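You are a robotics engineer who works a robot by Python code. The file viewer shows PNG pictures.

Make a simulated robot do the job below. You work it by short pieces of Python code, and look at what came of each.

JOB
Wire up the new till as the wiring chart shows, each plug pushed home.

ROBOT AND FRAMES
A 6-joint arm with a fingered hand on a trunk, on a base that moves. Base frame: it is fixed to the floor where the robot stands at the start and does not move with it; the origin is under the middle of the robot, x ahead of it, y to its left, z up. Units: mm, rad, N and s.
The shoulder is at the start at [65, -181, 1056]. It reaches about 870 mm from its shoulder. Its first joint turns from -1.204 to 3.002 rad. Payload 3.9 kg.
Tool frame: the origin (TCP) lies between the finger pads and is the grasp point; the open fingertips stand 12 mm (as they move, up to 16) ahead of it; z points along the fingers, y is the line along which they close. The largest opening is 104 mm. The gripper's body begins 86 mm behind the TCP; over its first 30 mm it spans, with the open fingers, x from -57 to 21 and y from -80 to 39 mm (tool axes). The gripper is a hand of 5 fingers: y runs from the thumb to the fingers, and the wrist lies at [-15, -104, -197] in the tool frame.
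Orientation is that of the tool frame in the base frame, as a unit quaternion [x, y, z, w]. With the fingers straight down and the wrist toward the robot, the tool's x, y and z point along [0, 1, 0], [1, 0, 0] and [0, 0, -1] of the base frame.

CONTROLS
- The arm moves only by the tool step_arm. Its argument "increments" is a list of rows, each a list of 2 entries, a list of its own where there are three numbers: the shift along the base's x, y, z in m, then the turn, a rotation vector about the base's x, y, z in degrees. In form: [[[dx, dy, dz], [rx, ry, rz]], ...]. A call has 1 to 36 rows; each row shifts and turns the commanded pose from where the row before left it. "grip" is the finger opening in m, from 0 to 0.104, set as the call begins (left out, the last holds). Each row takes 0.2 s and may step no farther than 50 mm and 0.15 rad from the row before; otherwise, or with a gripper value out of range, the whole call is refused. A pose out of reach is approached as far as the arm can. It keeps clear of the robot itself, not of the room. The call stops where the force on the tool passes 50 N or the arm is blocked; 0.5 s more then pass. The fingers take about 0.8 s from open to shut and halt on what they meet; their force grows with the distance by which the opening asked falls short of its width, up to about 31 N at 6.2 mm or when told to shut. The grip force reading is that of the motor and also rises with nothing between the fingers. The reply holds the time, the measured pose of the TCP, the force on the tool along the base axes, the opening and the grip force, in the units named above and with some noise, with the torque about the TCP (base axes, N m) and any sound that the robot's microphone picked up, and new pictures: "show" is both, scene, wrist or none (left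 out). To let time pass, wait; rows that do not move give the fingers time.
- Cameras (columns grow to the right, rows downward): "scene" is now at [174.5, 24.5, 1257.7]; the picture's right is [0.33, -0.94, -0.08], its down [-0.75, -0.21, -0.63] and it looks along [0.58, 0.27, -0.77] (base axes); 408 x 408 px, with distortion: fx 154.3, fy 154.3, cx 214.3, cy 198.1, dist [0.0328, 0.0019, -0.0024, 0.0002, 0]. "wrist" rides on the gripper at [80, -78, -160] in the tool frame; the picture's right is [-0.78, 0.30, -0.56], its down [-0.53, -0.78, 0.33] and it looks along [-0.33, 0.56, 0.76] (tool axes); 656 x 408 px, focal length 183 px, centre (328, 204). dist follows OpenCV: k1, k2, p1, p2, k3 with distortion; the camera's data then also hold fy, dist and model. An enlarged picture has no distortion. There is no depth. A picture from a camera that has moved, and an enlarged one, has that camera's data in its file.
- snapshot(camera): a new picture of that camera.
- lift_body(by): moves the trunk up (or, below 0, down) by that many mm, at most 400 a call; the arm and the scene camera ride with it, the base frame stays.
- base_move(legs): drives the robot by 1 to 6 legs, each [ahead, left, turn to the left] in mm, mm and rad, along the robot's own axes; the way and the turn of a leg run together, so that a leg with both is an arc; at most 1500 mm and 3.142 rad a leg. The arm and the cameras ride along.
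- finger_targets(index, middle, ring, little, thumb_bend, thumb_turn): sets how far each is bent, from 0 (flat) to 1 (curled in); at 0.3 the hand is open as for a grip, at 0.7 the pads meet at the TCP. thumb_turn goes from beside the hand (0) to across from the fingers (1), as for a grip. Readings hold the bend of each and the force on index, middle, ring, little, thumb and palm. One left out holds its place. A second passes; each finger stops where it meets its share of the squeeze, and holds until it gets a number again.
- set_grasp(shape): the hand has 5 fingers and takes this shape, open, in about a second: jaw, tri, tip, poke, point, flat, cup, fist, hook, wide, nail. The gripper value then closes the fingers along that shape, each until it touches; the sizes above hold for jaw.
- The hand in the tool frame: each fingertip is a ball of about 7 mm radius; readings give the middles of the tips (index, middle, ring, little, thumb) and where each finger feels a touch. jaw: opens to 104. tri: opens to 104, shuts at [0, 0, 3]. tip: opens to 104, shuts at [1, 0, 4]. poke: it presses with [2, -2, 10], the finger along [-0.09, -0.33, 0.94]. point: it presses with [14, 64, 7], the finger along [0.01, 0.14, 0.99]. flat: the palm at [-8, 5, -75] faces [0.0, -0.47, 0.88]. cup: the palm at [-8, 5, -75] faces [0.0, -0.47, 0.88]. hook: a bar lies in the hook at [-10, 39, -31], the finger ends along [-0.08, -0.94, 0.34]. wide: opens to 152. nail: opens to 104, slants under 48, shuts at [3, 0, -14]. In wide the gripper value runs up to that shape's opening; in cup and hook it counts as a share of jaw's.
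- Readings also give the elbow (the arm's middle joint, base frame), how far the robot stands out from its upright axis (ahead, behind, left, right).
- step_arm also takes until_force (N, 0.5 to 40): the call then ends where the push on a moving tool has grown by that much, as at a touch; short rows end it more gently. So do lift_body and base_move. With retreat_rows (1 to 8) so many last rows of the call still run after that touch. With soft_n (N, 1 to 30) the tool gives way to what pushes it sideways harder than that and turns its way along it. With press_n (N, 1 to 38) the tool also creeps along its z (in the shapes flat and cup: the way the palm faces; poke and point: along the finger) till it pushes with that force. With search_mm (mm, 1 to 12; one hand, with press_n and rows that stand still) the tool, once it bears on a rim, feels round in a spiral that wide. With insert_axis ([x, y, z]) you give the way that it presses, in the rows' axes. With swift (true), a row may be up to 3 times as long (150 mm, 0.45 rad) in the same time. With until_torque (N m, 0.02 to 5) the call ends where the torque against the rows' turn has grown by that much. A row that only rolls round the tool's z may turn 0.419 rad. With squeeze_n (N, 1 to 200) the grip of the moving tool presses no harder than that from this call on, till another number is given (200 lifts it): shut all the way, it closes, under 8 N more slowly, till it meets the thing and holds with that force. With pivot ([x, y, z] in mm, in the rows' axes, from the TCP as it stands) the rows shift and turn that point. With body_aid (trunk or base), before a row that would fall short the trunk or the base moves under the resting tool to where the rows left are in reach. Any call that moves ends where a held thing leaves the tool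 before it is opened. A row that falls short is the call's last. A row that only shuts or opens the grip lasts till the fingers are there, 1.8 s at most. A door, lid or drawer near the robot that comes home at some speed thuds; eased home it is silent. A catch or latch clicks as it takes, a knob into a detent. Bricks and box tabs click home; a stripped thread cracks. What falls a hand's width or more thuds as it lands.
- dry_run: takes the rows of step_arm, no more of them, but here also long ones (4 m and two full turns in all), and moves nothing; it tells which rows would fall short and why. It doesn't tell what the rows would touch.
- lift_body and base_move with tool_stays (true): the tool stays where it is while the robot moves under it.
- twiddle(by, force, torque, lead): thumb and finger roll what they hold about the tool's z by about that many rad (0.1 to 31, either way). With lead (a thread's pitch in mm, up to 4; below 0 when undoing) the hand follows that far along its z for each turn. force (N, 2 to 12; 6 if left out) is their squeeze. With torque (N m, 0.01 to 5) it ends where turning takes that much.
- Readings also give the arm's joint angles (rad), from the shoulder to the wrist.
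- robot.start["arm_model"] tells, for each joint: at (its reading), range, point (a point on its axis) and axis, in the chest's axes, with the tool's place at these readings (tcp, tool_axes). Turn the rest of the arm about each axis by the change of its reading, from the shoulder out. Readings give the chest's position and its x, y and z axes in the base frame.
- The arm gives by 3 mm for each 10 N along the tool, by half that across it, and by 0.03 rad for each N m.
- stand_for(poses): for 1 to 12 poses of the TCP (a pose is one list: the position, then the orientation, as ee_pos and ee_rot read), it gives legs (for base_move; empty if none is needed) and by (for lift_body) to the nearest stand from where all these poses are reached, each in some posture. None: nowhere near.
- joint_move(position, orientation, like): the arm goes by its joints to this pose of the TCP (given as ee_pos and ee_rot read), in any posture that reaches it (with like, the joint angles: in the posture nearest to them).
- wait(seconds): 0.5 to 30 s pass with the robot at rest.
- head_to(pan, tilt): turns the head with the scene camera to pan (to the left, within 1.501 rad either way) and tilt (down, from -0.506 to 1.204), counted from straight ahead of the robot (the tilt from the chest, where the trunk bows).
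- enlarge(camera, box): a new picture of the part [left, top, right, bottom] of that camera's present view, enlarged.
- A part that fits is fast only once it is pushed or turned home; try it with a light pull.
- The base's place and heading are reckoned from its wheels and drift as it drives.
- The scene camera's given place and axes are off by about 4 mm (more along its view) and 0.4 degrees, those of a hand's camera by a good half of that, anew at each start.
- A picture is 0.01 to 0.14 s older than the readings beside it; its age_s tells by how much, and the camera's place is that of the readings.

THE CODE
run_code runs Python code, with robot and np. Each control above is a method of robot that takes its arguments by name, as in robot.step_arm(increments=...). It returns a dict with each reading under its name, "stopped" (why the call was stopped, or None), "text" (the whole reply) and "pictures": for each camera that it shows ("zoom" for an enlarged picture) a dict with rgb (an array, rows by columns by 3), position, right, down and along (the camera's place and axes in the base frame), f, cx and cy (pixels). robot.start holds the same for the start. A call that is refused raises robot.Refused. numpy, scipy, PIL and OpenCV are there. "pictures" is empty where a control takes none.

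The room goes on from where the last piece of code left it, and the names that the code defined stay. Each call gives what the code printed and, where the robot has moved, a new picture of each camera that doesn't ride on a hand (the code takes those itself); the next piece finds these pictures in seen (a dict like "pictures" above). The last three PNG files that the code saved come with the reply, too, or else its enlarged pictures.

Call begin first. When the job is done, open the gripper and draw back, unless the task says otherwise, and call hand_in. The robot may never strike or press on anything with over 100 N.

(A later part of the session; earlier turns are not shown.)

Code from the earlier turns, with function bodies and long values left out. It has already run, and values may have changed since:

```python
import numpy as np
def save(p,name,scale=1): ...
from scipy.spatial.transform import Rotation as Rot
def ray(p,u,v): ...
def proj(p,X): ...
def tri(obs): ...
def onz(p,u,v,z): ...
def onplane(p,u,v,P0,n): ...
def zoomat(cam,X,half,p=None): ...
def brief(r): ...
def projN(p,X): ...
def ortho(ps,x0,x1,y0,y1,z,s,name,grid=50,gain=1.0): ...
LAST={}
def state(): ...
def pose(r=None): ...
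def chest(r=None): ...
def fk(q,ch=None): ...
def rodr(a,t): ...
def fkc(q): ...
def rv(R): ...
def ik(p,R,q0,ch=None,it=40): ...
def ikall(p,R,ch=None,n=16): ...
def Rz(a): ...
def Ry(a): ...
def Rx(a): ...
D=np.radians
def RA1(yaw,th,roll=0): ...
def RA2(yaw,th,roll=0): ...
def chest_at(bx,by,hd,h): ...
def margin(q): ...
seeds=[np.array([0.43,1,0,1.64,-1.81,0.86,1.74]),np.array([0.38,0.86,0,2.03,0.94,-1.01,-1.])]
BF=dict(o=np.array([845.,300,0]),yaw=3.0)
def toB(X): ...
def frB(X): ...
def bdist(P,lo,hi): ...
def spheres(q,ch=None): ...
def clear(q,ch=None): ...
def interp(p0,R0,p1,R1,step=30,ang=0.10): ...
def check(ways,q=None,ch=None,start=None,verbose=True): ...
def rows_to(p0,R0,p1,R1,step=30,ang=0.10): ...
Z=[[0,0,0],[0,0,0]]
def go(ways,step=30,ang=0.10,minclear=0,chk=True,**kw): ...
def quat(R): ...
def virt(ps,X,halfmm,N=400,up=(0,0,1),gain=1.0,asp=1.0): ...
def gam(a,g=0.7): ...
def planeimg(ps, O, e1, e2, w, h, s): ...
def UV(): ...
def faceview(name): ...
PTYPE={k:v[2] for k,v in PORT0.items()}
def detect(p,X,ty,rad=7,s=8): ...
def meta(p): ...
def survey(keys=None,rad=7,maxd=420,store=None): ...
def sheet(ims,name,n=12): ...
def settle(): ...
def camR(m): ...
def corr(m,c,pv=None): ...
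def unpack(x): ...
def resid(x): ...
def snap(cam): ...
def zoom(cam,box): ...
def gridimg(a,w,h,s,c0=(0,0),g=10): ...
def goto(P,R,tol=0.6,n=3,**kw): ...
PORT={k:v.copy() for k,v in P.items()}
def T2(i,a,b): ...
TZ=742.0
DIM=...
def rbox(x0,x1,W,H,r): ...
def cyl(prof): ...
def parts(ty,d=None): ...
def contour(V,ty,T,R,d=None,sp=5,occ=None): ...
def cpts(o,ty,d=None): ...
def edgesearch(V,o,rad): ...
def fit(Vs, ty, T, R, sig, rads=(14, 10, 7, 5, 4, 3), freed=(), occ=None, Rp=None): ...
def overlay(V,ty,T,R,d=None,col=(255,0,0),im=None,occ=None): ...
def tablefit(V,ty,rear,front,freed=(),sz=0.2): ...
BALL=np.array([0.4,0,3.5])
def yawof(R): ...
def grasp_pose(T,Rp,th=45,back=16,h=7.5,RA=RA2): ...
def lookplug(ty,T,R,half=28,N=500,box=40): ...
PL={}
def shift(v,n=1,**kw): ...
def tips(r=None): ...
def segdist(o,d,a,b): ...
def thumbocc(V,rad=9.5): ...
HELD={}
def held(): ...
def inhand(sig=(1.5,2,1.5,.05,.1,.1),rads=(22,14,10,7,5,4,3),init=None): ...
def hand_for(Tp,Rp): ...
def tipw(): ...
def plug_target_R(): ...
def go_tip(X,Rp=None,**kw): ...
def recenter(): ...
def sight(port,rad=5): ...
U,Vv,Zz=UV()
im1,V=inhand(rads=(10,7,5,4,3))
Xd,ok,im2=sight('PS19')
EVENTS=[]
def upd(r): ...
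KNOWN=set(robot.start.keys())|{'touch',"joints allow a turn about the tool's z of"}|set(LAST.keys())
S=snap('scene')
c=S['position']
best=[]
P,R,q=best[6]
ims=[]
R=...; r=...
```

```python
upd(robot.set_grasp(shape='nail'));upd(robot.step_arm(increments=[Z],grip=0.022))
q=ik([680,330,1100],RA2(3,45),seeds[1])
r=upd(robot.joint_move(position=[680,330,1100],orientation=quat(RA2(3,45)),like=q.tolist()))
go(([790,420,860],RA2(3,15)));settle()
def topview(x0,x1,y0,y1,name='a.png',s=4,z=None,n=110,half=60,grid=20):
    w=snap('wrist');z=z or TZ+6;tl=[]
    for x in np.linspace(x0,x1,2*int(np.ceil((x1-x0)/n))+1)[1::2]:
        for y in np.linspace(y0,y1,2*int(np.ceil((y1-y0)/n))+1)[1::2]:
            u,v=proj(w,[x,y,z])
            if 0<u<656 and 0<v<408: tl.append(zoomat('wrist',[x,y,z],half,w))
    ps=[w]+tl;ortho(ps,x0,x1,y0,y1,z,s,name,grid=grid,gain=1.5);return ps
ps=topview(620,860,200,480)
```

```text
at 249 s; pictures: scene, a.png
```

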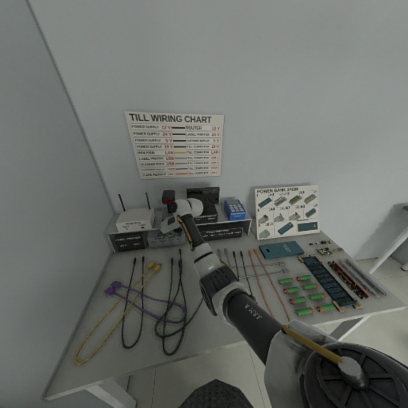

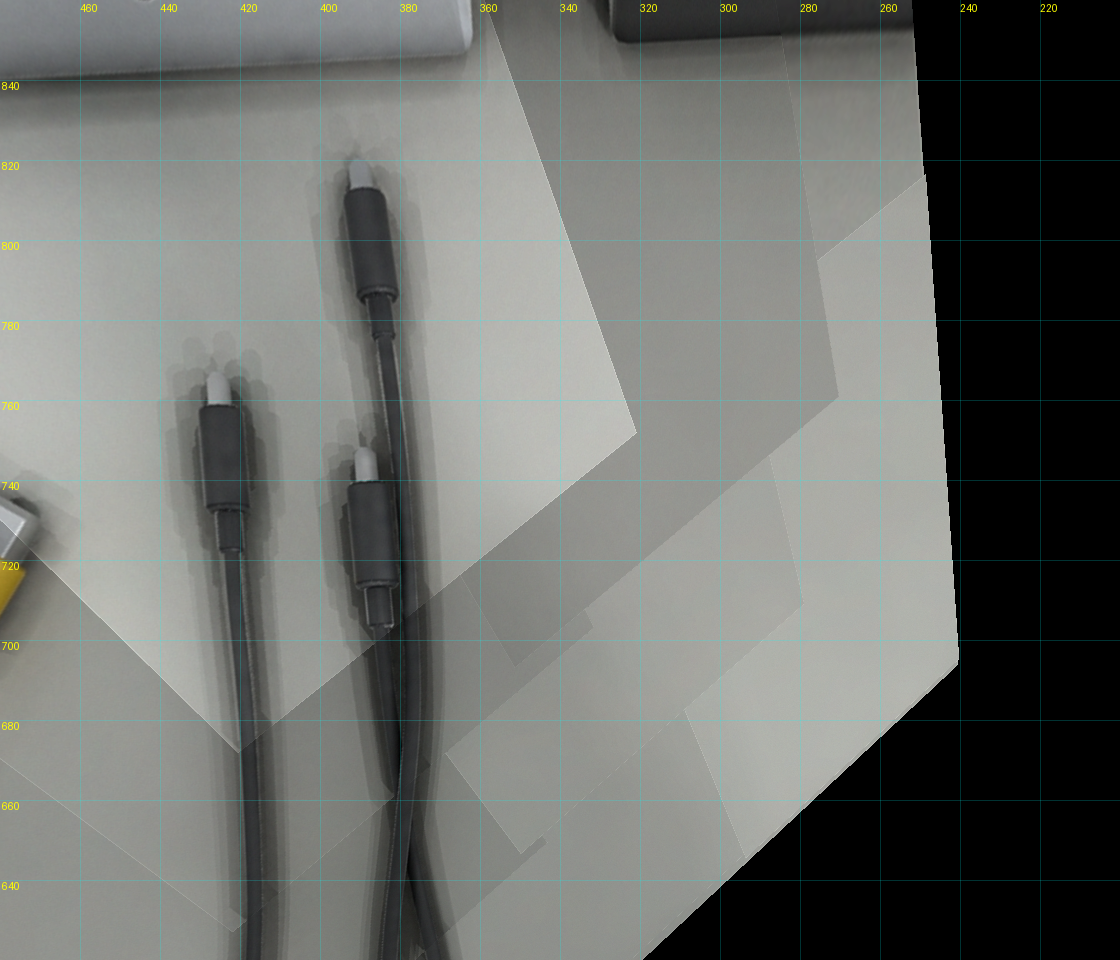

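```python
def findplug(ty,rear,front,box=40):
    zz=TZ+DIM[ty]['H']/2;a=np.r_[rear,zz];b=np.r_[front,zz];X=(a+b)/2
    V=virt(zoomat('wrist',X,box),X,32,400,up=(1,0,0) if abs(ray(snap('wrist'),328,204)[1][2])>0.55 else (0,0,1))
    R=Rz(np.arctan2(*(b-a)[1::-1]));T=X+R[:,0]*DIM[ty]['L']/2
    T,R,_,x=fit(V,ty,T,R,[3,3,.2,.01,.03,.1],rads=(20,14,10,7,5,4,3));print('plug',T,'yaw %.1f'%yawof(R),x)
    return T,R,overlay(V,ty,T,R)
T,R,im0=findplug('b',(787,385.5),(813,389))
NAIL=np.array([2.6,0,-14.6])
def grasp_pose(T,Rp,th=45,back=16,h=7.5,RA=RA2,roll=0):
    yaw=yawof(Rp);R=RA(yaw,th,roll);c=T-Rp[:,0]*back;c=np.array([c[0],c[1],TZ+h]);return c-R@(NAIL if LAST['shape']=='nail' else BALL),R
pg,Rg=grasp_pose(T,R,th=45,back=17,h=9)
check([(pg+[0,0,40],Rg),(pg,Rg)])
go([(pg+[-15,0,50],Rg),(pg+[0,0,14],Rg)],minclear=-10);settle();brief(state())
V=lookplug('b',T,R);T,R,_,x=fit(V,'b',T,R,[1,2,.2,.01,.02,.05]);print(x);im1=overlay(V,'b',T,R)
pg,Rg=grasp_pose(T,R,th=45,back=17,h=9)
go((pg+[0,0,6],Rg),minclear=-20)
r=shift([0,0,-12],12,until_force=2.5);brief(r);print(r.get('touch'),r['fingertips']);p,Rm=pose();print([p+Rm@t for t in tips()])
Va=lookplug('b',T,R)
sheet([im0,im1,overlay(Va,'b',T,R)],'a.png')
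```

```text
plug [811.5  389.31 747.12] yaw 8.1 [-1.23  0.51 -0.03  0.   -0.01  0.01]
check: clear (6.2, 'hand8', 'table') margin 0.52 q6 0.90 q [ 0.52  0.15  0.    1.25  0.72 -0.9  -1.74]
t 252.5 pos [809.6, 387.2, 756.3] rot [-0.064, 0.921, 0.027, 0.383] F [-0.5, 0.6, 0.5] T [-0.03, 0.0, 0.0] gap 22.5 gf 0.1 ff [0.0, 0.0, 0.0, 0.0, 0.1, 0.0] stop None
[-0.81 -2.24  0.13 -0.    0.01  0.01]
  >> 256.3 stopped in row 12: the force on the tool changed by as much as was asked; the commanded pose now lies on the r {'stopped in row 12': "the force on the tool changed by as much as was asked; the commanded pose now lies on the row's line, as far along as the tool got"}
t 256.3 pos [805.0, 389.7, 740.3] rot [-0.068, 0.922, 0.028, 0.38] F [0.4, 0.3, 1.3] T [-0.01, 0.02, 0.01] gap 22.1 gf 0.0 ff [0.3, 0.0, 0.0, 0.0, 1.4, 0.0] stop stopped in row 12: the force on the tool changed by as much as was asked; the commanded pose now lies on the row's line, as far along as the tool got
[None, None, None, None, [7.6, -14.2, -7.4]] [[1.8, 18.0, -12.9], [-9.8, -3.8, -46.9], [-24.9, -7.1, -55.1], [-36.5, -8.3, -60.6], [2.8, -18.8, -14.5]]
[array([792.11, 405.99, 748.18]), array([795.69, 369.31, 748.62])]
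at 256 s; pictures: scene, a.png
```

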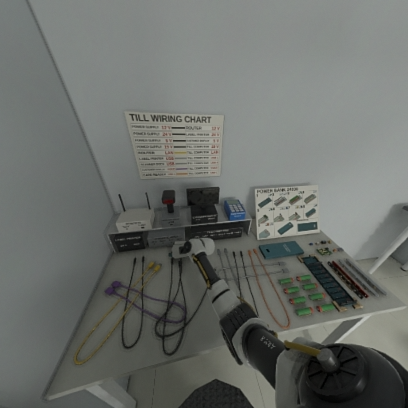

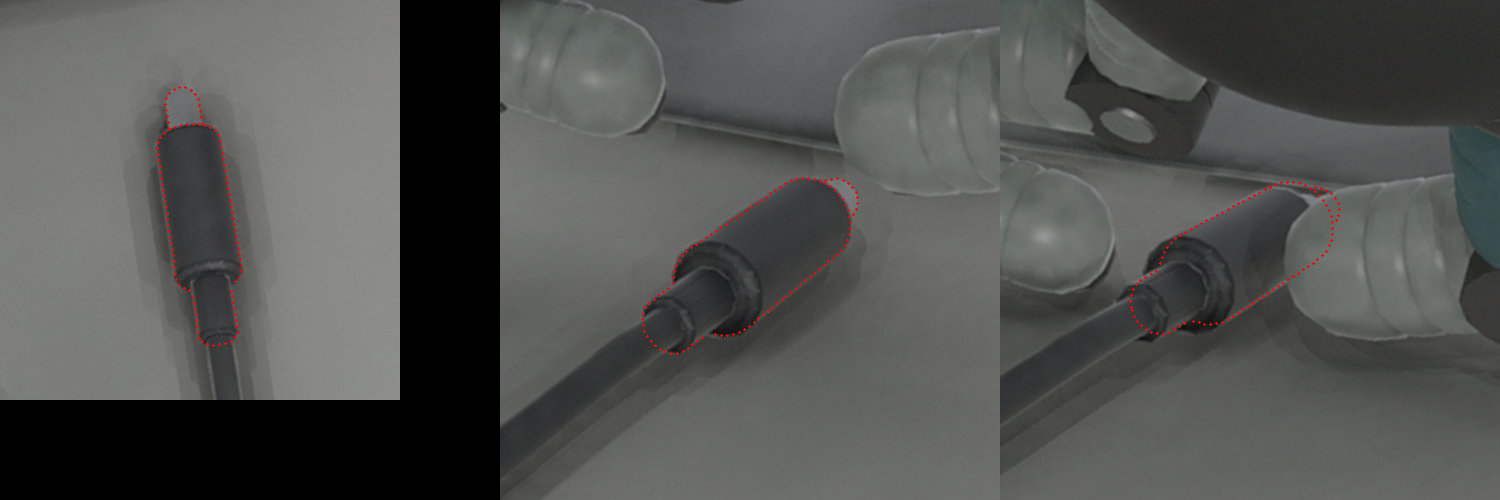

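```python
r=upd(robot.step_arm(increments=[Z]*5,grip=0.0,squeeze_n=5,press_n=3,insert_axis=[0,0,-1]));brief(r);print(r['fingertips'],r.get('touch'))
Vb=lookplug('b',T,R)
p,Rm=pose();HELD.update(ty='b',T=Rm.T@(T-p),R=Rm.T@R)
r=shift([0,0,8],2,hold=1);brief(r);print(r['fingertips'],r.get('touch'))
Vc=lookplug('b',*held())
sheet([overlay(Vb,'b',T,R),overlay(Vc,'b',*held())],'a.png')
```

```text
t 258.1 pos [804.8, 389.6, 741.0] rot [-0.068, 0.921, 0.029, 0.382] F [-0.4, -0.9, 3.6] T [-0.02, 0.03, 0.0] gap 4.9 gf 4.7 ff [6.3, 0.0, 0.1, 0.0, 6.7, 0.0] stop None
[[3.6, 8.5, -12.4], [-8.9, -3.9, -52.2], [-24.9, -6.9, -60.4], [-36.4, -6.6, -65.7], [2.7, -13.6, -15.4]] [[3.5, 2.0, -8.6], None, None, None, [2.0, -8.1, -8.9]]
t 259.3 pos [805.5, 389.6, 747.1] rot [-0.069, 0.921, 0.029, 0.381] F [0.7, -0.2, -0.1] T [0.0, -0.02, 0.0] gap 7.1 gf 2.7 ff [2.6, 0.0, 0.1, 0.0, 2.6, 0.0] stop None
[[4.5, 7.7, -14.4], [-8.4, -3.5, -53.7], [-24.7, -5.5, -60.9], [-37.5, -6.2, -68.4], [2.7, -13.6, -15.4]] [[2.5, 1.7, -11.3], None, None, None, [3.1, -8.0, -11.7]]
at 259 s; pictures: scene, a.png
```

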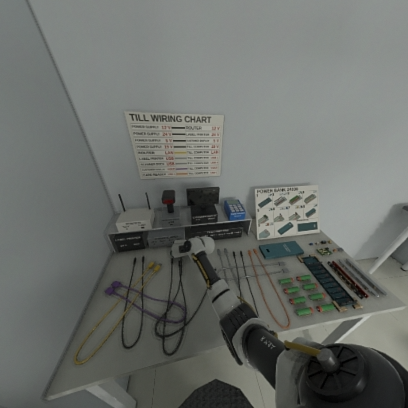

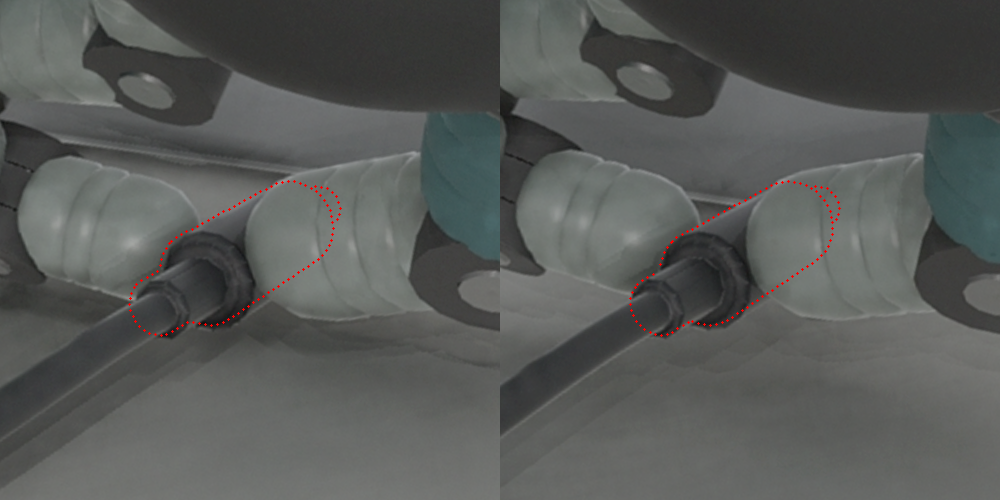

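```python
def fing(r=None):
    r=r or LAST;t=r.get('touch') or [None]*5;print('t',r['time_s'],'gap',r['finger_gap'],'gf',r['gripper_force'],'ff',r['finger forces'],'tips',tips(r).tolist(),'touch',t[0],t[4])
ims=[]
im,V=inhand(sig=(1,1.5,1.5,.05,.1,.1));ims.append(im)
r=upd(robot.wait(seconds=20));fing();ims.append(overlay(lookplug('b',*held(),half=24,box=34),'b',*held()))
r=upd(robot.step_arm(increments=[Z]*5,grip=0.0,squeeze_n=15));fing()
r=upd(robot.wait(seconds=10));fing();ims.append(overlay(lookplug('b',*held(),half=24,box=34),'b',*held()))
sheet(ims,'a.png')
```

```text
in hand: pinch in plug frame [-18.13   0.75   1.99] world ypr [8.95 1.01 0.44] dx [-0.74 -0.07 -0.55  0.01  0.02  0.01]
t 283.4 gap 7.1 gf 2.4 ff [2.6, 0.0, 0.0, 0.1, 2.5, 0.1] tips [[4.5, 7.7, -14.4], [2.7, -13.6, -15.4]] touch [2.9, 1.9, -11.8] [2.9, -7.2, -12.0]
t 284.5 gap 3.1 gf 6.1 ff [7.0, 0.0, 0.1, 0.0, 6.9, 0.0] tips [[4.3, 6.7, -12.8], [2.6, -13.3, -14.7]] touch [0.7, 2.5, -9.6] [0.2, -8.1, -9.5]
t 294.5 gap 4.1 gf 6.4 ff [7.2, 0.1, 0.0, 0.0, 7.5, 0.0] tips [[4.6, 6.7, -12.8], [2.6, -12.6, -14.9]] touch [3.9, 1.5, -10.8] [2.5, -8.0, -12.2]
at 295 s; pictures: scene, a.png
```

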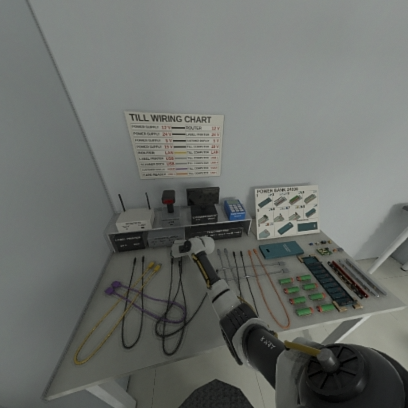

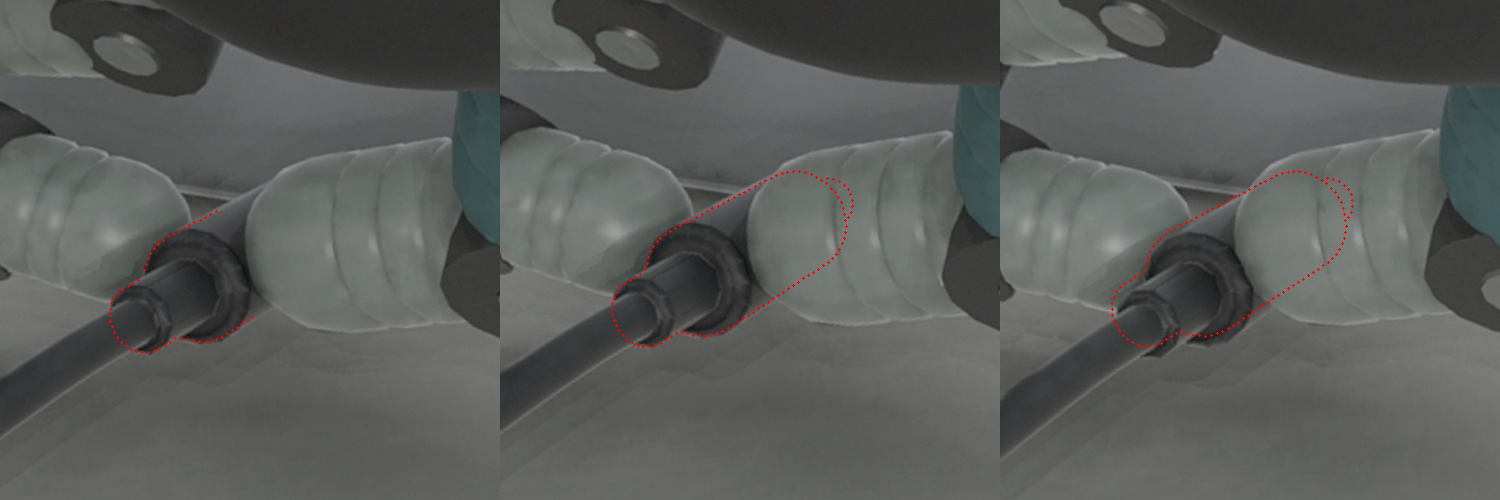

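```python
im0,V=inhand(sig=(.5,1,1,.05,.1,.1),rads=(12,8,5,4,3))
go_tip(PORT['PS19']-U*8+Zz*24,minclear=-25,step=10);fing()
im1,V=inhand(sig=(.5,1,1,.05,.1,.1),rads=(12,8,5,4,3));print(toB(tipw())-toB(PORT['PS19']))
Xd,ok,im2=sight('PS19')
sheet([im0,im1,im2],'a.png')
save(virt(zoomat('wrist',tipw(),70),tipw(),60,600),'b.png')
```

```text
in hand: pinch in plug frame [-17.39   0.7    2.52] world ypr [9.83 0.95 1.54] dx [-0.31  0.27 -0.8   0.02 -0.    0.02]
t 296.4 gap 4.1 gf 7.0 ff [6.6, 0.0, 0.1, 0.1, 6.9, 0.0] tips [[4.4, 6.5, -13.9], [2.6, -12.6, -14.9]] touch [6.0, 1.7, -10.7] [4.2, -8.0, -12.0]
in hand: pinch in plug frame [-17.22   0.61   3.19] world ypr [ 2.6  -2.92  1.01] dx [-0.03 -0.09  0.25 -0.01 -0.05 -0.01]
[-9.63  0.29 25.37]
port seen [ 0.    0.63 -0.26] 0.97 0.99
at 298 s; pictures: scene, a.png, b.png
```

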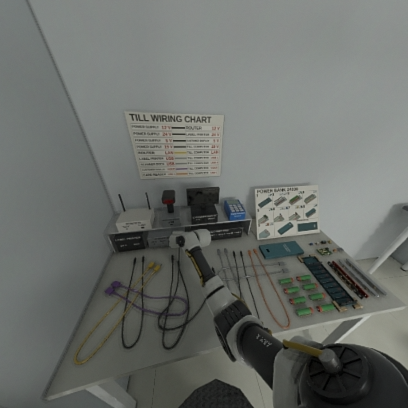

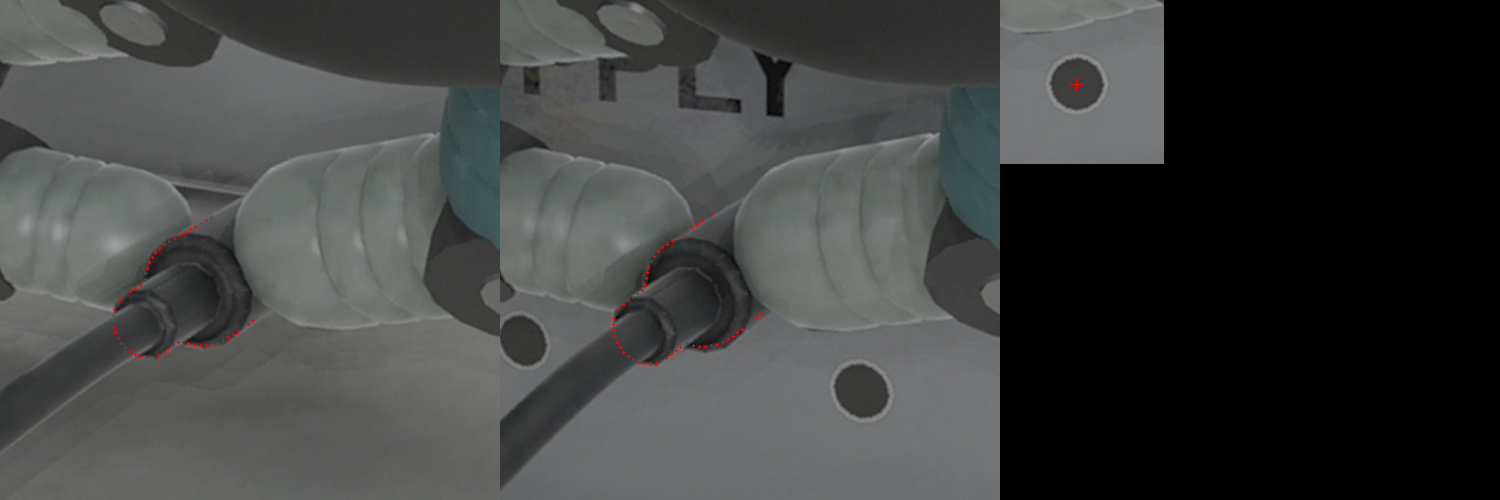

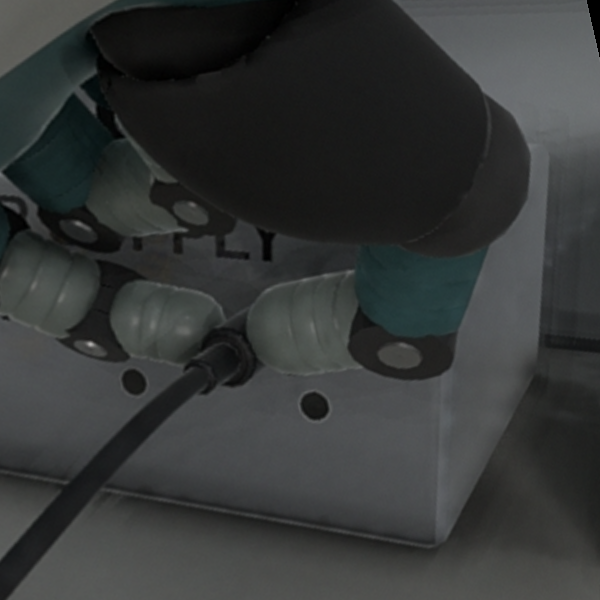

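```python
_contour=contour
def contour(V,ty,T,R,d=None,sp=5,occ=None):
    o=_contour(V,ty,T,R,d,sp,occ);L=DIM[ty]['L']
    b=proj(V,T-R[:,0]*(L+20))-proj(V,T-R[:,0]*(L+10));b/=np.linalg.norm(b)
    return o[~((o[:,0]==0)&(o[:,6:8]@b>0.55))]
def thumbocc(V,rad=8.8):
    p,Rm=pose();t=tips()[1];a=p+Rm@(t+[0,-0.5,0]);b=p+Rm@(t+([0,-25,-5] if LAST['shape']=='nail' else [0,-14,-22]))
    return lambda q: segdist(*ray(V,*q),a,b)<rad
im1,V=inhand(sig=(.5,1,1,.05,.1,.1),rads=(8,5,4,3,2,2))
Xd,ok,im2=sight('PS19');e=Xd-tipw();print(toB(Xd)-toB(tipw()))
def porterr(port): return toB(tipw())-toB(PORT[port])
eb=toB(Xd)-toB(tipw())
shift(U*(eb[0]-5)+Vv*eb[1]+Zz*eb[2],3,hold=1);fing();print(porterr('PS19'))
r=shift(U*15,15,until_force=3);brief(r);fing();print(porterr('PS19'))
Vd=lookplug('b',*held(),half=24,box=34)
sheet([im1,overlay(Vd,'b',*held())],'a.png')
```

```text
in hand: pinch in plug frame [-16.91   0.54   3.32] world ypr [ 2.93 -3.04  0.18] dx [-0.29  0.12 -0.1  -0.01 -0.    0.01]
port seen [-0.    0.62 -0.29] 0.96 0.99
[  9.92   0.16 -25.37]
t 301.4 gap 3.4 gf 6.7 ff [5.6, 0.1, 0.0, 0.0, 5.9, 0.0] tips [[4.1, 7.1, -13.1], [4.6, -13.4, -14.4]] touch [4.9, 2.6, -10.2] [3.9, -8.4, -11.4]
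[-4.88  1.1  -0.92]
  >> 303.5 stopped in row 8: the force on the tool changed by as much as was asked; the commanded pose now lies on the ro {'stopped in row 8': "the force on the tool changed by as much as was asked; the commanded pose now lies on the row's line, as far along as the tool got"}
t 303.5 pos [837.5, 393.0, 764.6] rot [-0.015, 0.921, 0.005, 0.389] F [-0.8, -1.0, -0.4] T [-0.01, 0.01, 0.01] gap 1.6 gf 10.6 ff [8.8, 0.1, 0.0, 0.1, 9.6, 0.0] stop stopped in row 8: the force on the tool changed by as much as was asked; the commanded pose now lies on the row's line, as far along as the tool got
t 303.5 gap 1.6 gf 10.6 ff [8.8, 0.1, 0.0, 0.1, 9.6, 0.0] tips [[6.5, 6.3, -12.9], [3.8, -12.9, -14.7]] touch [9.7, 1.9, -5.1] [9.1, -8.3, -8.6]
[ 2.27  0.19 -0.71]
at 304 s; pictures: scene, a.png
```

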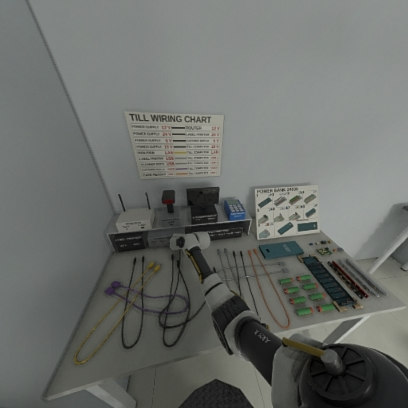

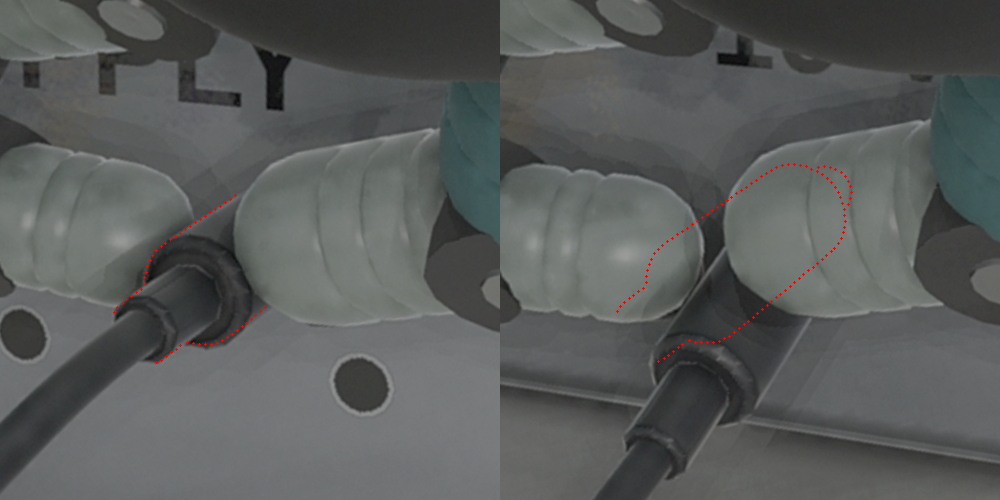

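```python
def upd(r):
    LAST.clear();LAST.update(r)
    ex=[k for k in r if k not in KNOWN and not k.startswith('stopped')]
    if r.get('stopped') or ex:
        msg=(r['time_s'],(r.get('stopped') or '')[:90],{k:r[k] for k in ex});EVENTS.append(msg);print('  >>',*msg)
    return r
r=shift(-U*30+Zz*-8,3,squeeze_n=5);fing()
V1_=lookplug('b',*held(),half=35,box=45)
r=shift([0,0,-8],4,until_force=2);fing()
r=upd(robot.step_arm(increments=[Z]*3,grip=0.022))
shift([0,0,20],2,hold=1);state()
V2_=virt(zoomat('wrist',[795,390,747],45),[795,390,747],35,500)
sheet([gam(V1_['rgb']),gam(V2_['rgb'])],'a.png')
```

```text
t 306.2 gap 0.0 gf 4.9 ff [0.1, 0.0, 0.1, 0.0, 0.0, 0.0] tips [[3.4, 2.0, -15.4], [3.0, -7.9, -15.5]] touch None None
t 307.5 gap 0.0 gf 5.3 ff [0.0, 0.0, 0.0, 0.0, 0.0, 0.1] tips [[4.7, 1.9, -13.6], [2.4, -9.6, -14.4]] touch None None
at 310 s; pictures: scene, a.png
```

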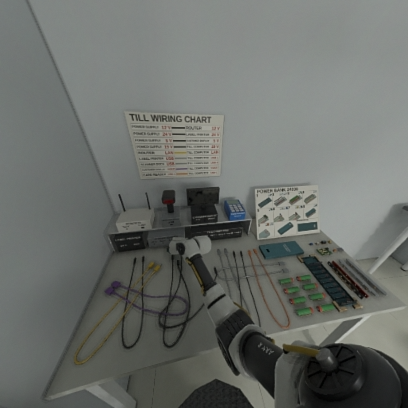

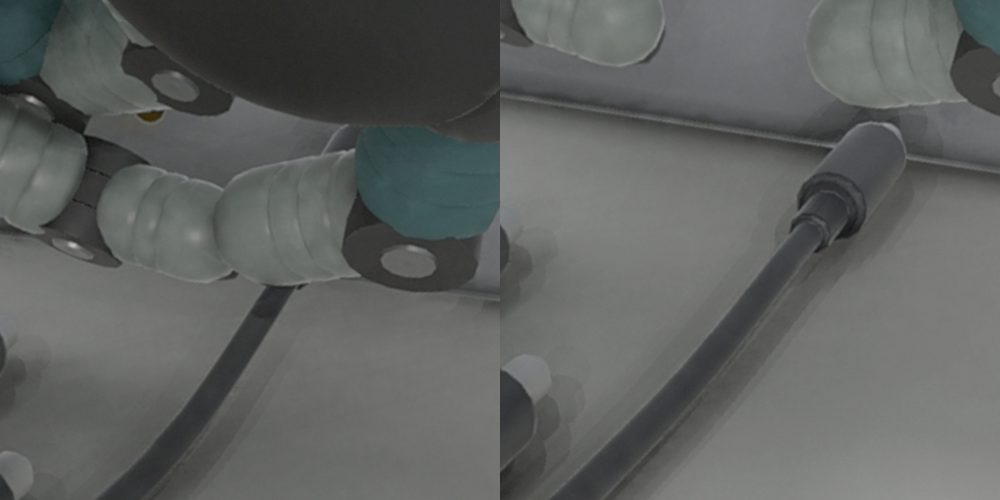

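```python
X=onz(V2_,350,180,750);print(X)
Va=virt(zoomat('wrist',X,34),X,28,500)
go(([800,430,830],RA2(3,12)));state()
Vb=virt(zoomat('wrist',X,34),X,28,500,up=(1,0,0))
R=Rz(D(0))@Ry(D(-10));T=X+R[:,0]*13
sheet([overlay(Va,'b',T,R),overlay(Vb,'b',T,R)],'a.png')
```

```text
[818.95 385.35 750.  ]
at 313 s; pictures: scene, a.png
```

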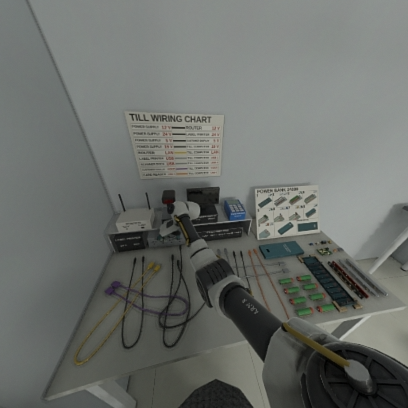

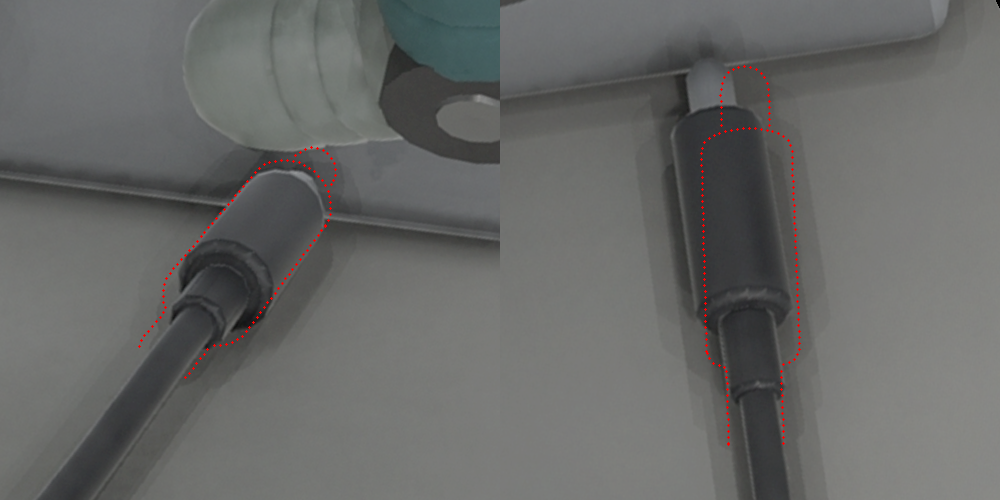

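```python
TZ=741.3
T,R,_,x=tablefit(Vb,'b',(245,305),(215,120));print(T,yawof(R),x)
upd(robot.set_grasp(shape='tip'));upd(robot.step_arm(increments=[Z]*2,grip=0.022))
def approach(ty,T,R,th=45,back=16,RA=RA2,roll=0,minclear=-12):
    pg,Rg=grasp_pose(T,R,th,back,7.5,RA,roll)
    go([(pg+[0,0,45],Rg),(pg+[0,0,16],Rg)],minclear=minclear);settle();state()
    V=lookplug(ty,T,R);T,R,_,x=fit(V,ty,T,R,[1,2,.2,.01,.01,.05],occ=thumbocc(V));print('refit',x,'tips',tips().tolist())
    return T,R,overlay(V,ty,T,R)
def closeon(ty,T,R,th=45,back=16,RA=RA2,roll=0,sq=5,press=3,yoff=0):
    pg,Rg=grasp_pose(T,R,th,back,7.5,RA,roll)
    go((pg+[0,0,4]+Rg[:,1]*yoff,Rg),chk=False)
    r=shift([0,0,-9],9,until_force=2.5);p,Rm=pose();print('ball z',[round((p+Rm@t)[2]-TZ,1) for t in tips()],r['finger forces'])
    r=upd(robot.step_arm(increments=[Z]*4,grip=0.0,squeeze_n=sq,press_n=press,insert_axis=[0,0,-1]));fing()
    p,Rm=pose();print('ball z',[round((p+Rm@t)[2]-TZ,1) for t in tips()]);HELD.update(ty=ty,T=Rm.T@(T-p),R=Rm.T@R)
    y=HELD['R'][:,1];HELD['T']=HELD['T']+y*((tips().mean(0)-HELD['T'])@y)
T,R,im0=approach('b',T,R)
closeon('b',T,R)
shift([-8,0,7],3,hold=1);fing()
im1,V=inhand(sig=(.7,1,1,.05,.1,.1),rads=(12,8,5,4,3))
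upd(robot.wait(seconds=15));fing();im2=overlay(lookplug('b',*held(),half=24,box=34),'b',*held())
sheet([im0,im1,im2],'a.png')
```

```text
[838.07 390.   746.45] 7.528367291967338 [-1.11  0.01  0.    0.   -0.02 -0.01]
refit [ 1.02 -0.67  0.15  0.    0.   -0.01] tips [[0.5, 17.6, 4.6], [0.2, -19.5, 3.1]]
  >> 322.0 stopped in row 9: the force on the tool changed by as much as was asked; the commanded pos {}
ball z [np.float64(5.9), np.float64(7.3)] [0.2, 0.0, 0.1, 0.0, 0.4, 0.0]
t 323.7 gap 4.6 gf 4.4 ff [7.2, 0.0, 0.0, 0.0, 4.9, 0.0] tips [[1.2, 11.4, 4.7], [-0.5, -10.4, 3.2]] touch [1.4, 7.6, 8.2] [0.8, -4.4, 5.2]
ball z [np.float64(5.6), np.float64(7.9)]
t 324.8 gap 1.6 gf 2.5 ff [3.2, 0.1, 0.0, 0.0, 3.3, 0.0] tips [[1.1, 10.4, 4.3], [1.7, -10.3, 4.0]] touch [1.6, 5.5, 6.1] [2.4, -5.1, 5.2]
in hand: pinch in plug frame [-13.52  -0.51   2.48] world ypr [ 5.11 -1.1  -0.17] dx [-0.44 -0.27 -1.43 -0.   -0.   -0.03]
t 340.3 gap 3.9 gf 2.9 ff [3.5, 0.1, 0.0, 0.1, 3.5, 0.1] tips [[1.1, 10.4, 4.3], [0.5, -10.2, 3.3]] touch [2.0, 4.3, 5.2] [1.7, -5.2, 5.7]
at 340 s; pictures: scene, a.png
```

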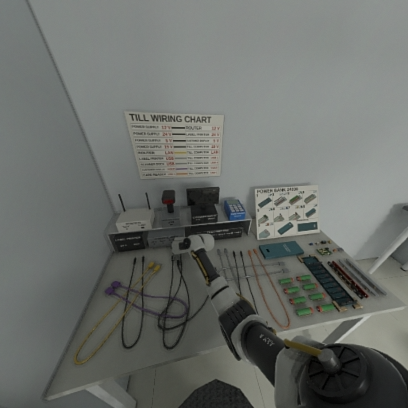

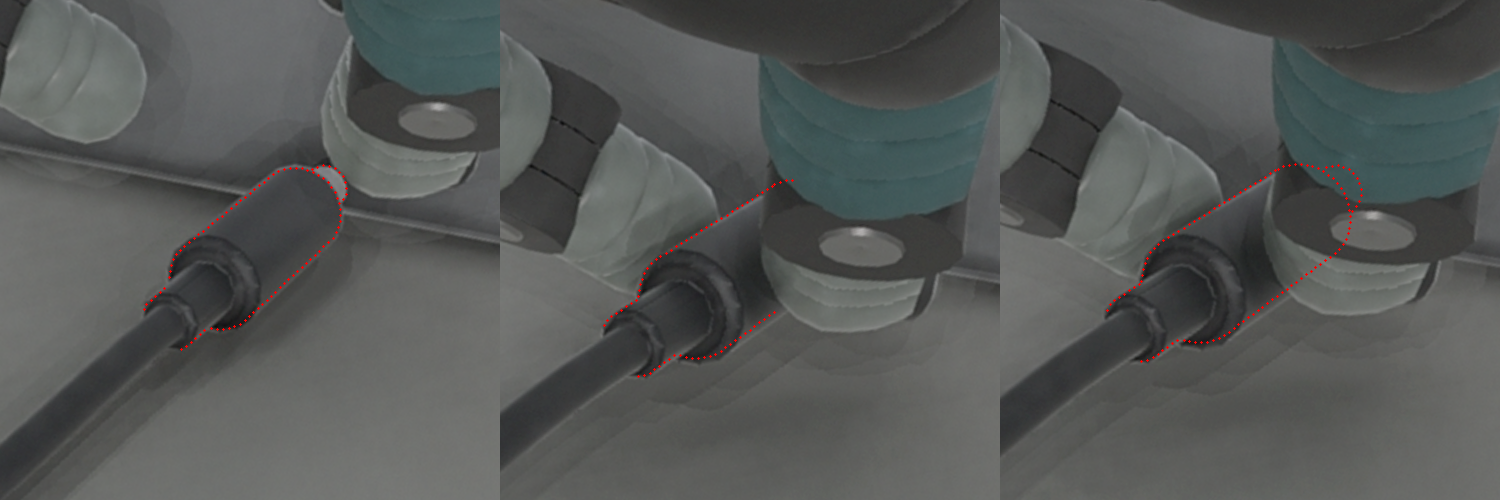

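```python
SIG=(.4,.8,.8,.04,.06,.06)
def aim(port,up=22,stand=5,side=0,minclear=-25):
    ims=[]
    go_tip(PORT[port]-U*(stand+3)+Zz*up+Vv*side,minclear=minclear,step=12,ang=0.06);settle()
    im,V=inhand(sig=SIG,rads=(12,8,5,4,3,2));ims.append(im);fing()
    Xd,ok,im2=sight(port);ims.append(im2)
    if not ok: Xd=PORT[port];print('PORT NOT SEEN')
    Rp=plug_target_R();T,R=held();t0=tipw();eb=toB(Xd)-toB(t0);print('err',eb,'turn',np.degrees(rv(Rp@R.T)))
    pn,Rn=hand_for(Xd-U*stand-Rp[:,0]*DIM[HELD['ty']]['Lt'],Rp)
    go((pn,Rn),step=8,ang=0.03,chk=False);settle();t1=HELD['T']+HELD['R'][:,0]*DIM[HELD['ty']]['Lt']
    im,V=inhand(sig=SIG,rads=(8,5,4,3,2));ims.append(im);t2=HELD['T']+HELD['R'][:,0]*DIM[HELD['ty']]['Lt']
    print('tip moved in hand',(pose()[1]@(t2-t1))@Rz(D(BF['yaw'])),'err by reading',porterr(port))
    return ims
def feel(port,dist=13,f=1.5):
    r=shift(U*dist,int(dist),until_force=f);print('F',r['wrist_force'],'tip',porterr(port));fing()
    return overlay(lookplug(HELD['ty'],*held(),half=24,box=34),HELD['ty'],*held())
ims=aim('PS19');ims.append(feel('PS19'))
sheet([ims[0],ims[2],ims[3]],'a.png')
```

```text
in hand: pinch in plug frame [-13.91  -0.47   2.61] world ypr [ 5.45 -2.33  0.15] dx [ 0.    0.04  0.99  0.   -0.03  0.04]
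t 342.5 gap 3.6 gf 2.9 ff [3.2, 0.0, 0.0, 0.0, 3.4, 0.0] tips [[0.9, 10.1, 4.1], [0.4, -10.8, 3.2]] touch [2.5, 5.2, 6.1] [1.8, -5.2, 4.5]
port seen [ 0.   -0.62  0.85] 0.96 0.99
err [  7.58   1.07 -24.2 ] turn [-0.12  2.32 -2.41]
in hand: pinch in plug frame [-13.12  -1.03   2.19] world ypr [ 4.27 -0.12  0.54] dx [-0.29  0.98  0.19  0.   -0.    0.02]
tip moved in hand [-0.29  1.2   0.22] err by reading [-5.46  2.18 -0.48]
  >> 347.3 stopped in row 11: the force on the tool changed by as much as was asked; the commanded po {}
F [-1.0, -0.7, 0.6] tip [ 1.46  2.41 -0.88]
t 347.3 gap 2.7 gf 2.5 ff [3.3, 0.1, 0.0, 0.0, 2.9, 0.0] tips [[1.6, 10.2, 5.9], [0.7, -9.7, 2.9]] touch [1.9, 4.8, 5.8] [1.4, -4.9, 4.7]
at 347 s; pictures: scene, a.png
```

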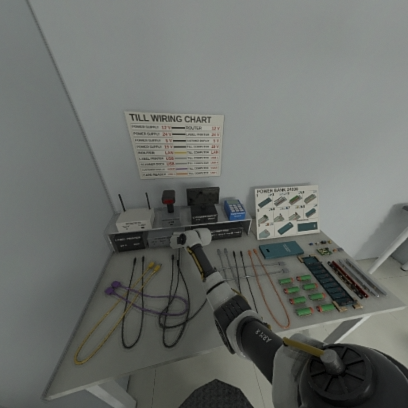

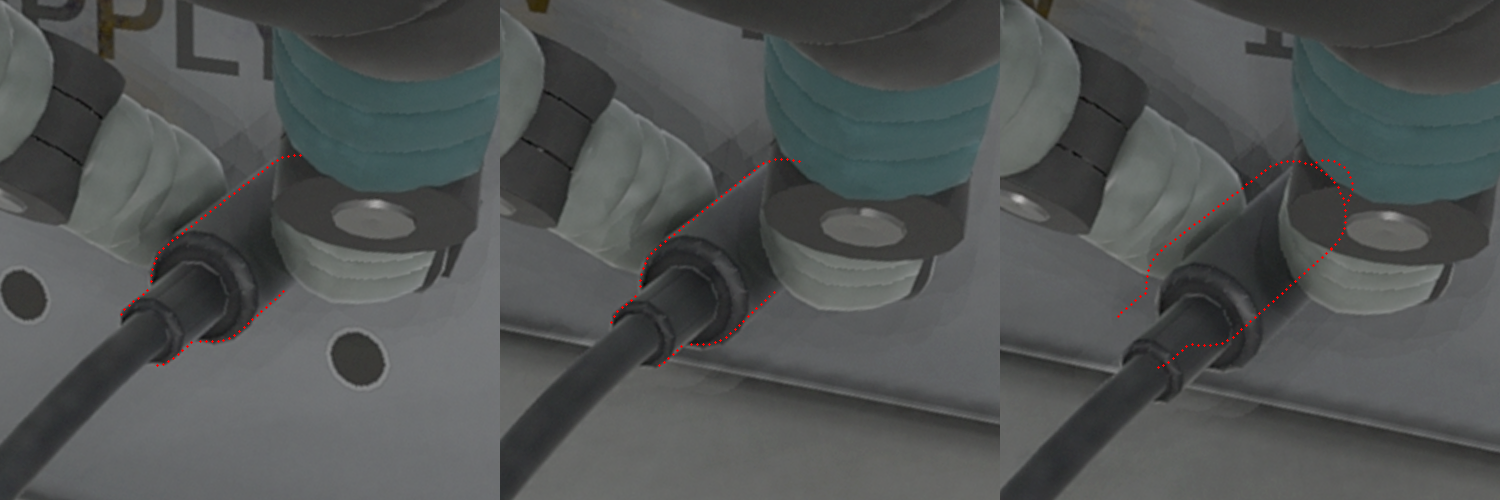

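```python
shift(-U*25-Zz*10,5,hold=1);fing()
HELD['R']=HELD['R']@Ry(D(-8))
im,V=inhand(sig=(1.5,1.5,1.5,.05,.15,.1),rads=(25,18,12,8,5,4,3))
sheet([im],'a.png')
robot.head_to(pan=-0.45,tilt=0.8);S=snap('scene')
tiles=[zoomat('scene',[x,y,750],40,S) for x in (700,520) for y in (600,420,260)]
ortho([S]+tiles,370,860,150,720,746,2,'b.png',gain=1.4);
```

```text
t 348.6 gap 2.7 gf 2.9 ff [3.0, 0.0, 0.1, 0.1, 2.7, 0.1] tips [[1.6, 10.2, 5.9], [-1.0, -10.4, 3.0]] touch [1.6, 5.0, 6.7] [2.0, -5.2, 5.8]
in hand: pinch in plug frame [-10.35   0.25   1.79] world ypr [ 2.53 -3.3   1.8 ] dx [-2.27 -1.41  1.22  0.02  0.08 -0.03]
at 350 s; pictures: scene, a.png, b.png
```

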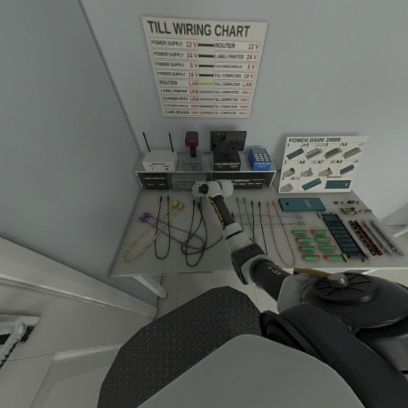

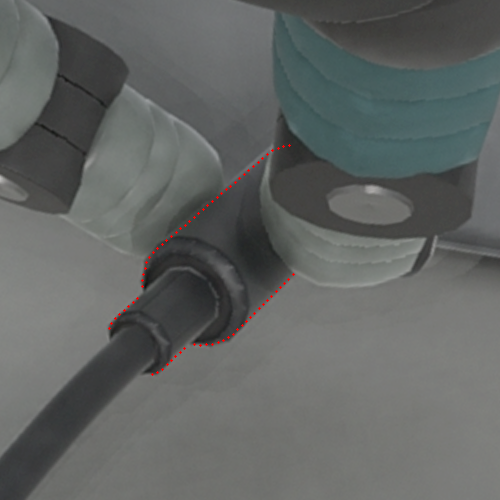

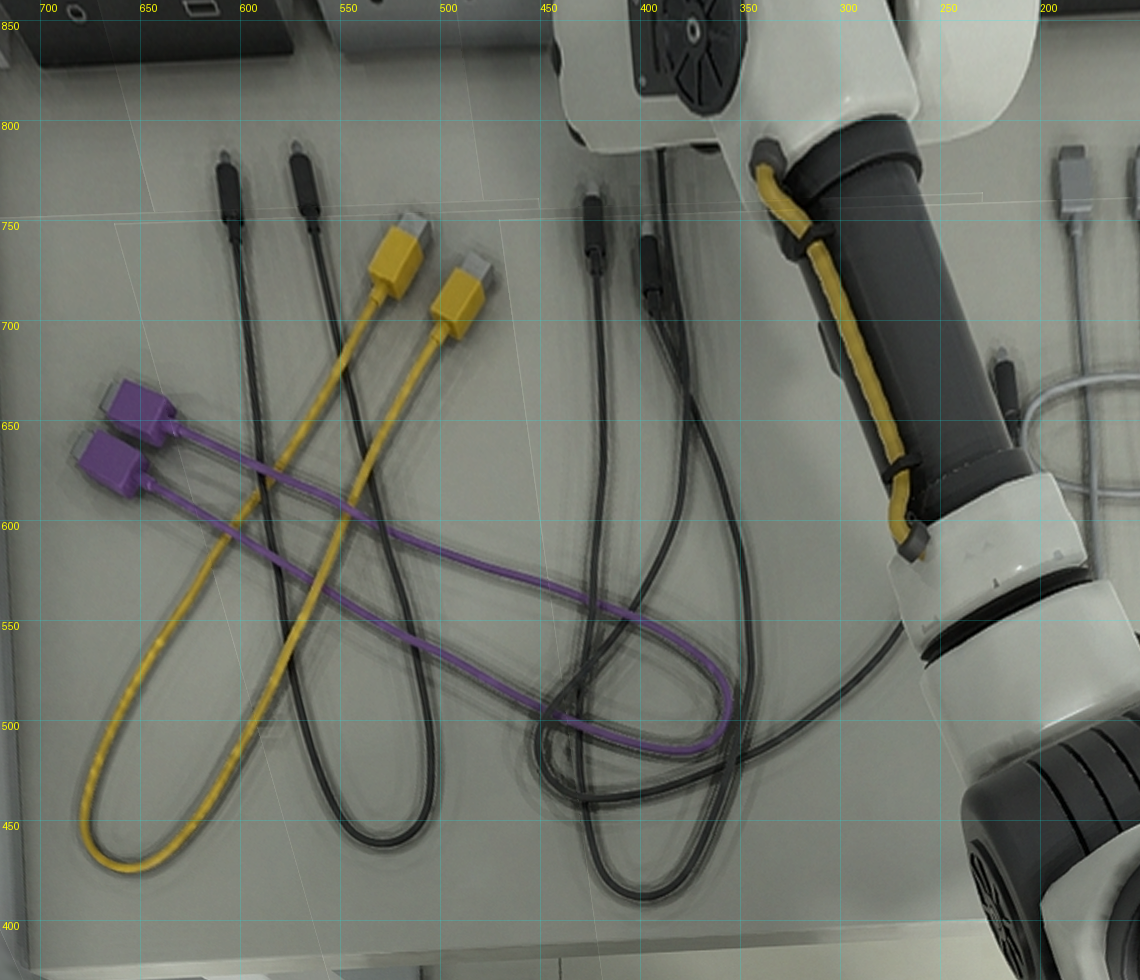

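```python
go_tip([800,420,775],step=10,minclear=-20);fing();state()
Ty,Ry_,im0=findplug('l',(700.8,493.5),(723.4,481))
PL['Yb']=(Ty,Ry_)
def over(Tp,Rp,tyP,dz,fwd=0):
    # pose of the held plug lying parallel on the pedestal's body
    return Tp+Rp[:,0]*fwd+Zz*(DIM[tyP]['H']/2+DIM[HELD['ty']]['H']/2+dz)
def level_R(yaw):
    T,R=held();Rb=Rz(D(yaw))
    if HELD['ty']=='b':
        w=np.cross(R[:,0],Rb[:,0]);n=np.linalg.norm(w);Rn=Rot.from_rotvec(w/max(n,1e-9)*np.arctan2(n,R[:,0]@Rb[:,0])).as_matrix()@R
        y=(Rn@HELD['R'].T)[:,1];a=np.arcsin(y[2])
        return Rot.from_rotvec(Rb[:,0]*(-a*np.sign(y@Rb[:,1]))).as_matrix()@Rn
    return Rb
Rp=level_R(yawof(Ry_));pn,Rn=hand_for(over(Ty,Ry_,'l',14),Rp);print(pn,Rn)
c=check([(pn,Rn)])
if c:
    go((pn,Rn),step=8,ang=0.04,minclear=-5);settle();fing()
    im,V=inhand(sig=(1,1.5,1.5,.05,.15,.15),rads=(20,12,8,5,4,3))
    Vp=lookplug('l',Ty,Ry_,half=35,box=45)
    sheet([im0,im,overlay(Vp,'l',Ty,Ry_)],'a.png')
```

```text
t 351.6 gap 1.8 gf 3.0 ff [2.8, 0.0, 0.1, 0.0, 2.7, 0.1] tips [[1.6, 10.2, 5.9], [-1.0, -10.4, 3.0]] touch [2.2, 5.3, 5.5] [1.9, -4.9, 6.2]
plug [723.34 481.97 747.57] yaw -30.7 [-0.51  0.82  0.02 -0.    0.06 -0.03]
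[712.4  488.79 778.43] [[-0.67  0.51  0.54]
 [ 0.4   0.86 -0.32]
 [-0.62 -0.   -0.78]]
check: clear (44.0, 'hand8', 'table') margin 0.02 q6 0.82 q [ 0.43 -0.39  0.    1.31 -0.59 -0.82 -0.63]
  >> 354.7  {'out of reach, approached as far as the arm can': "row 9 (row 9: the arm would meet the robot's body; short by 5.0 mm and 0.035 rad)"}
t 355.2 gap 1.8 gf 3.0 ff [2.8, 0.1, 0.0, 0.0, 2.8, 0.0] tips [[1.6, 10.2, 5.9], [-1.0, -10.4, 3.0]] touch [2.3, 4.9, 5.9] [2.6, -5.3, 5.2]
in hand: pinch in plug frame [-8.38  2.37  1.5 ] world ypr [-12.95  -2.32   0.66] dx [-1.86 -1.96  0.7  -0.01 -0.05  0.02]
at 356 s; pictures: scene, a.png
```

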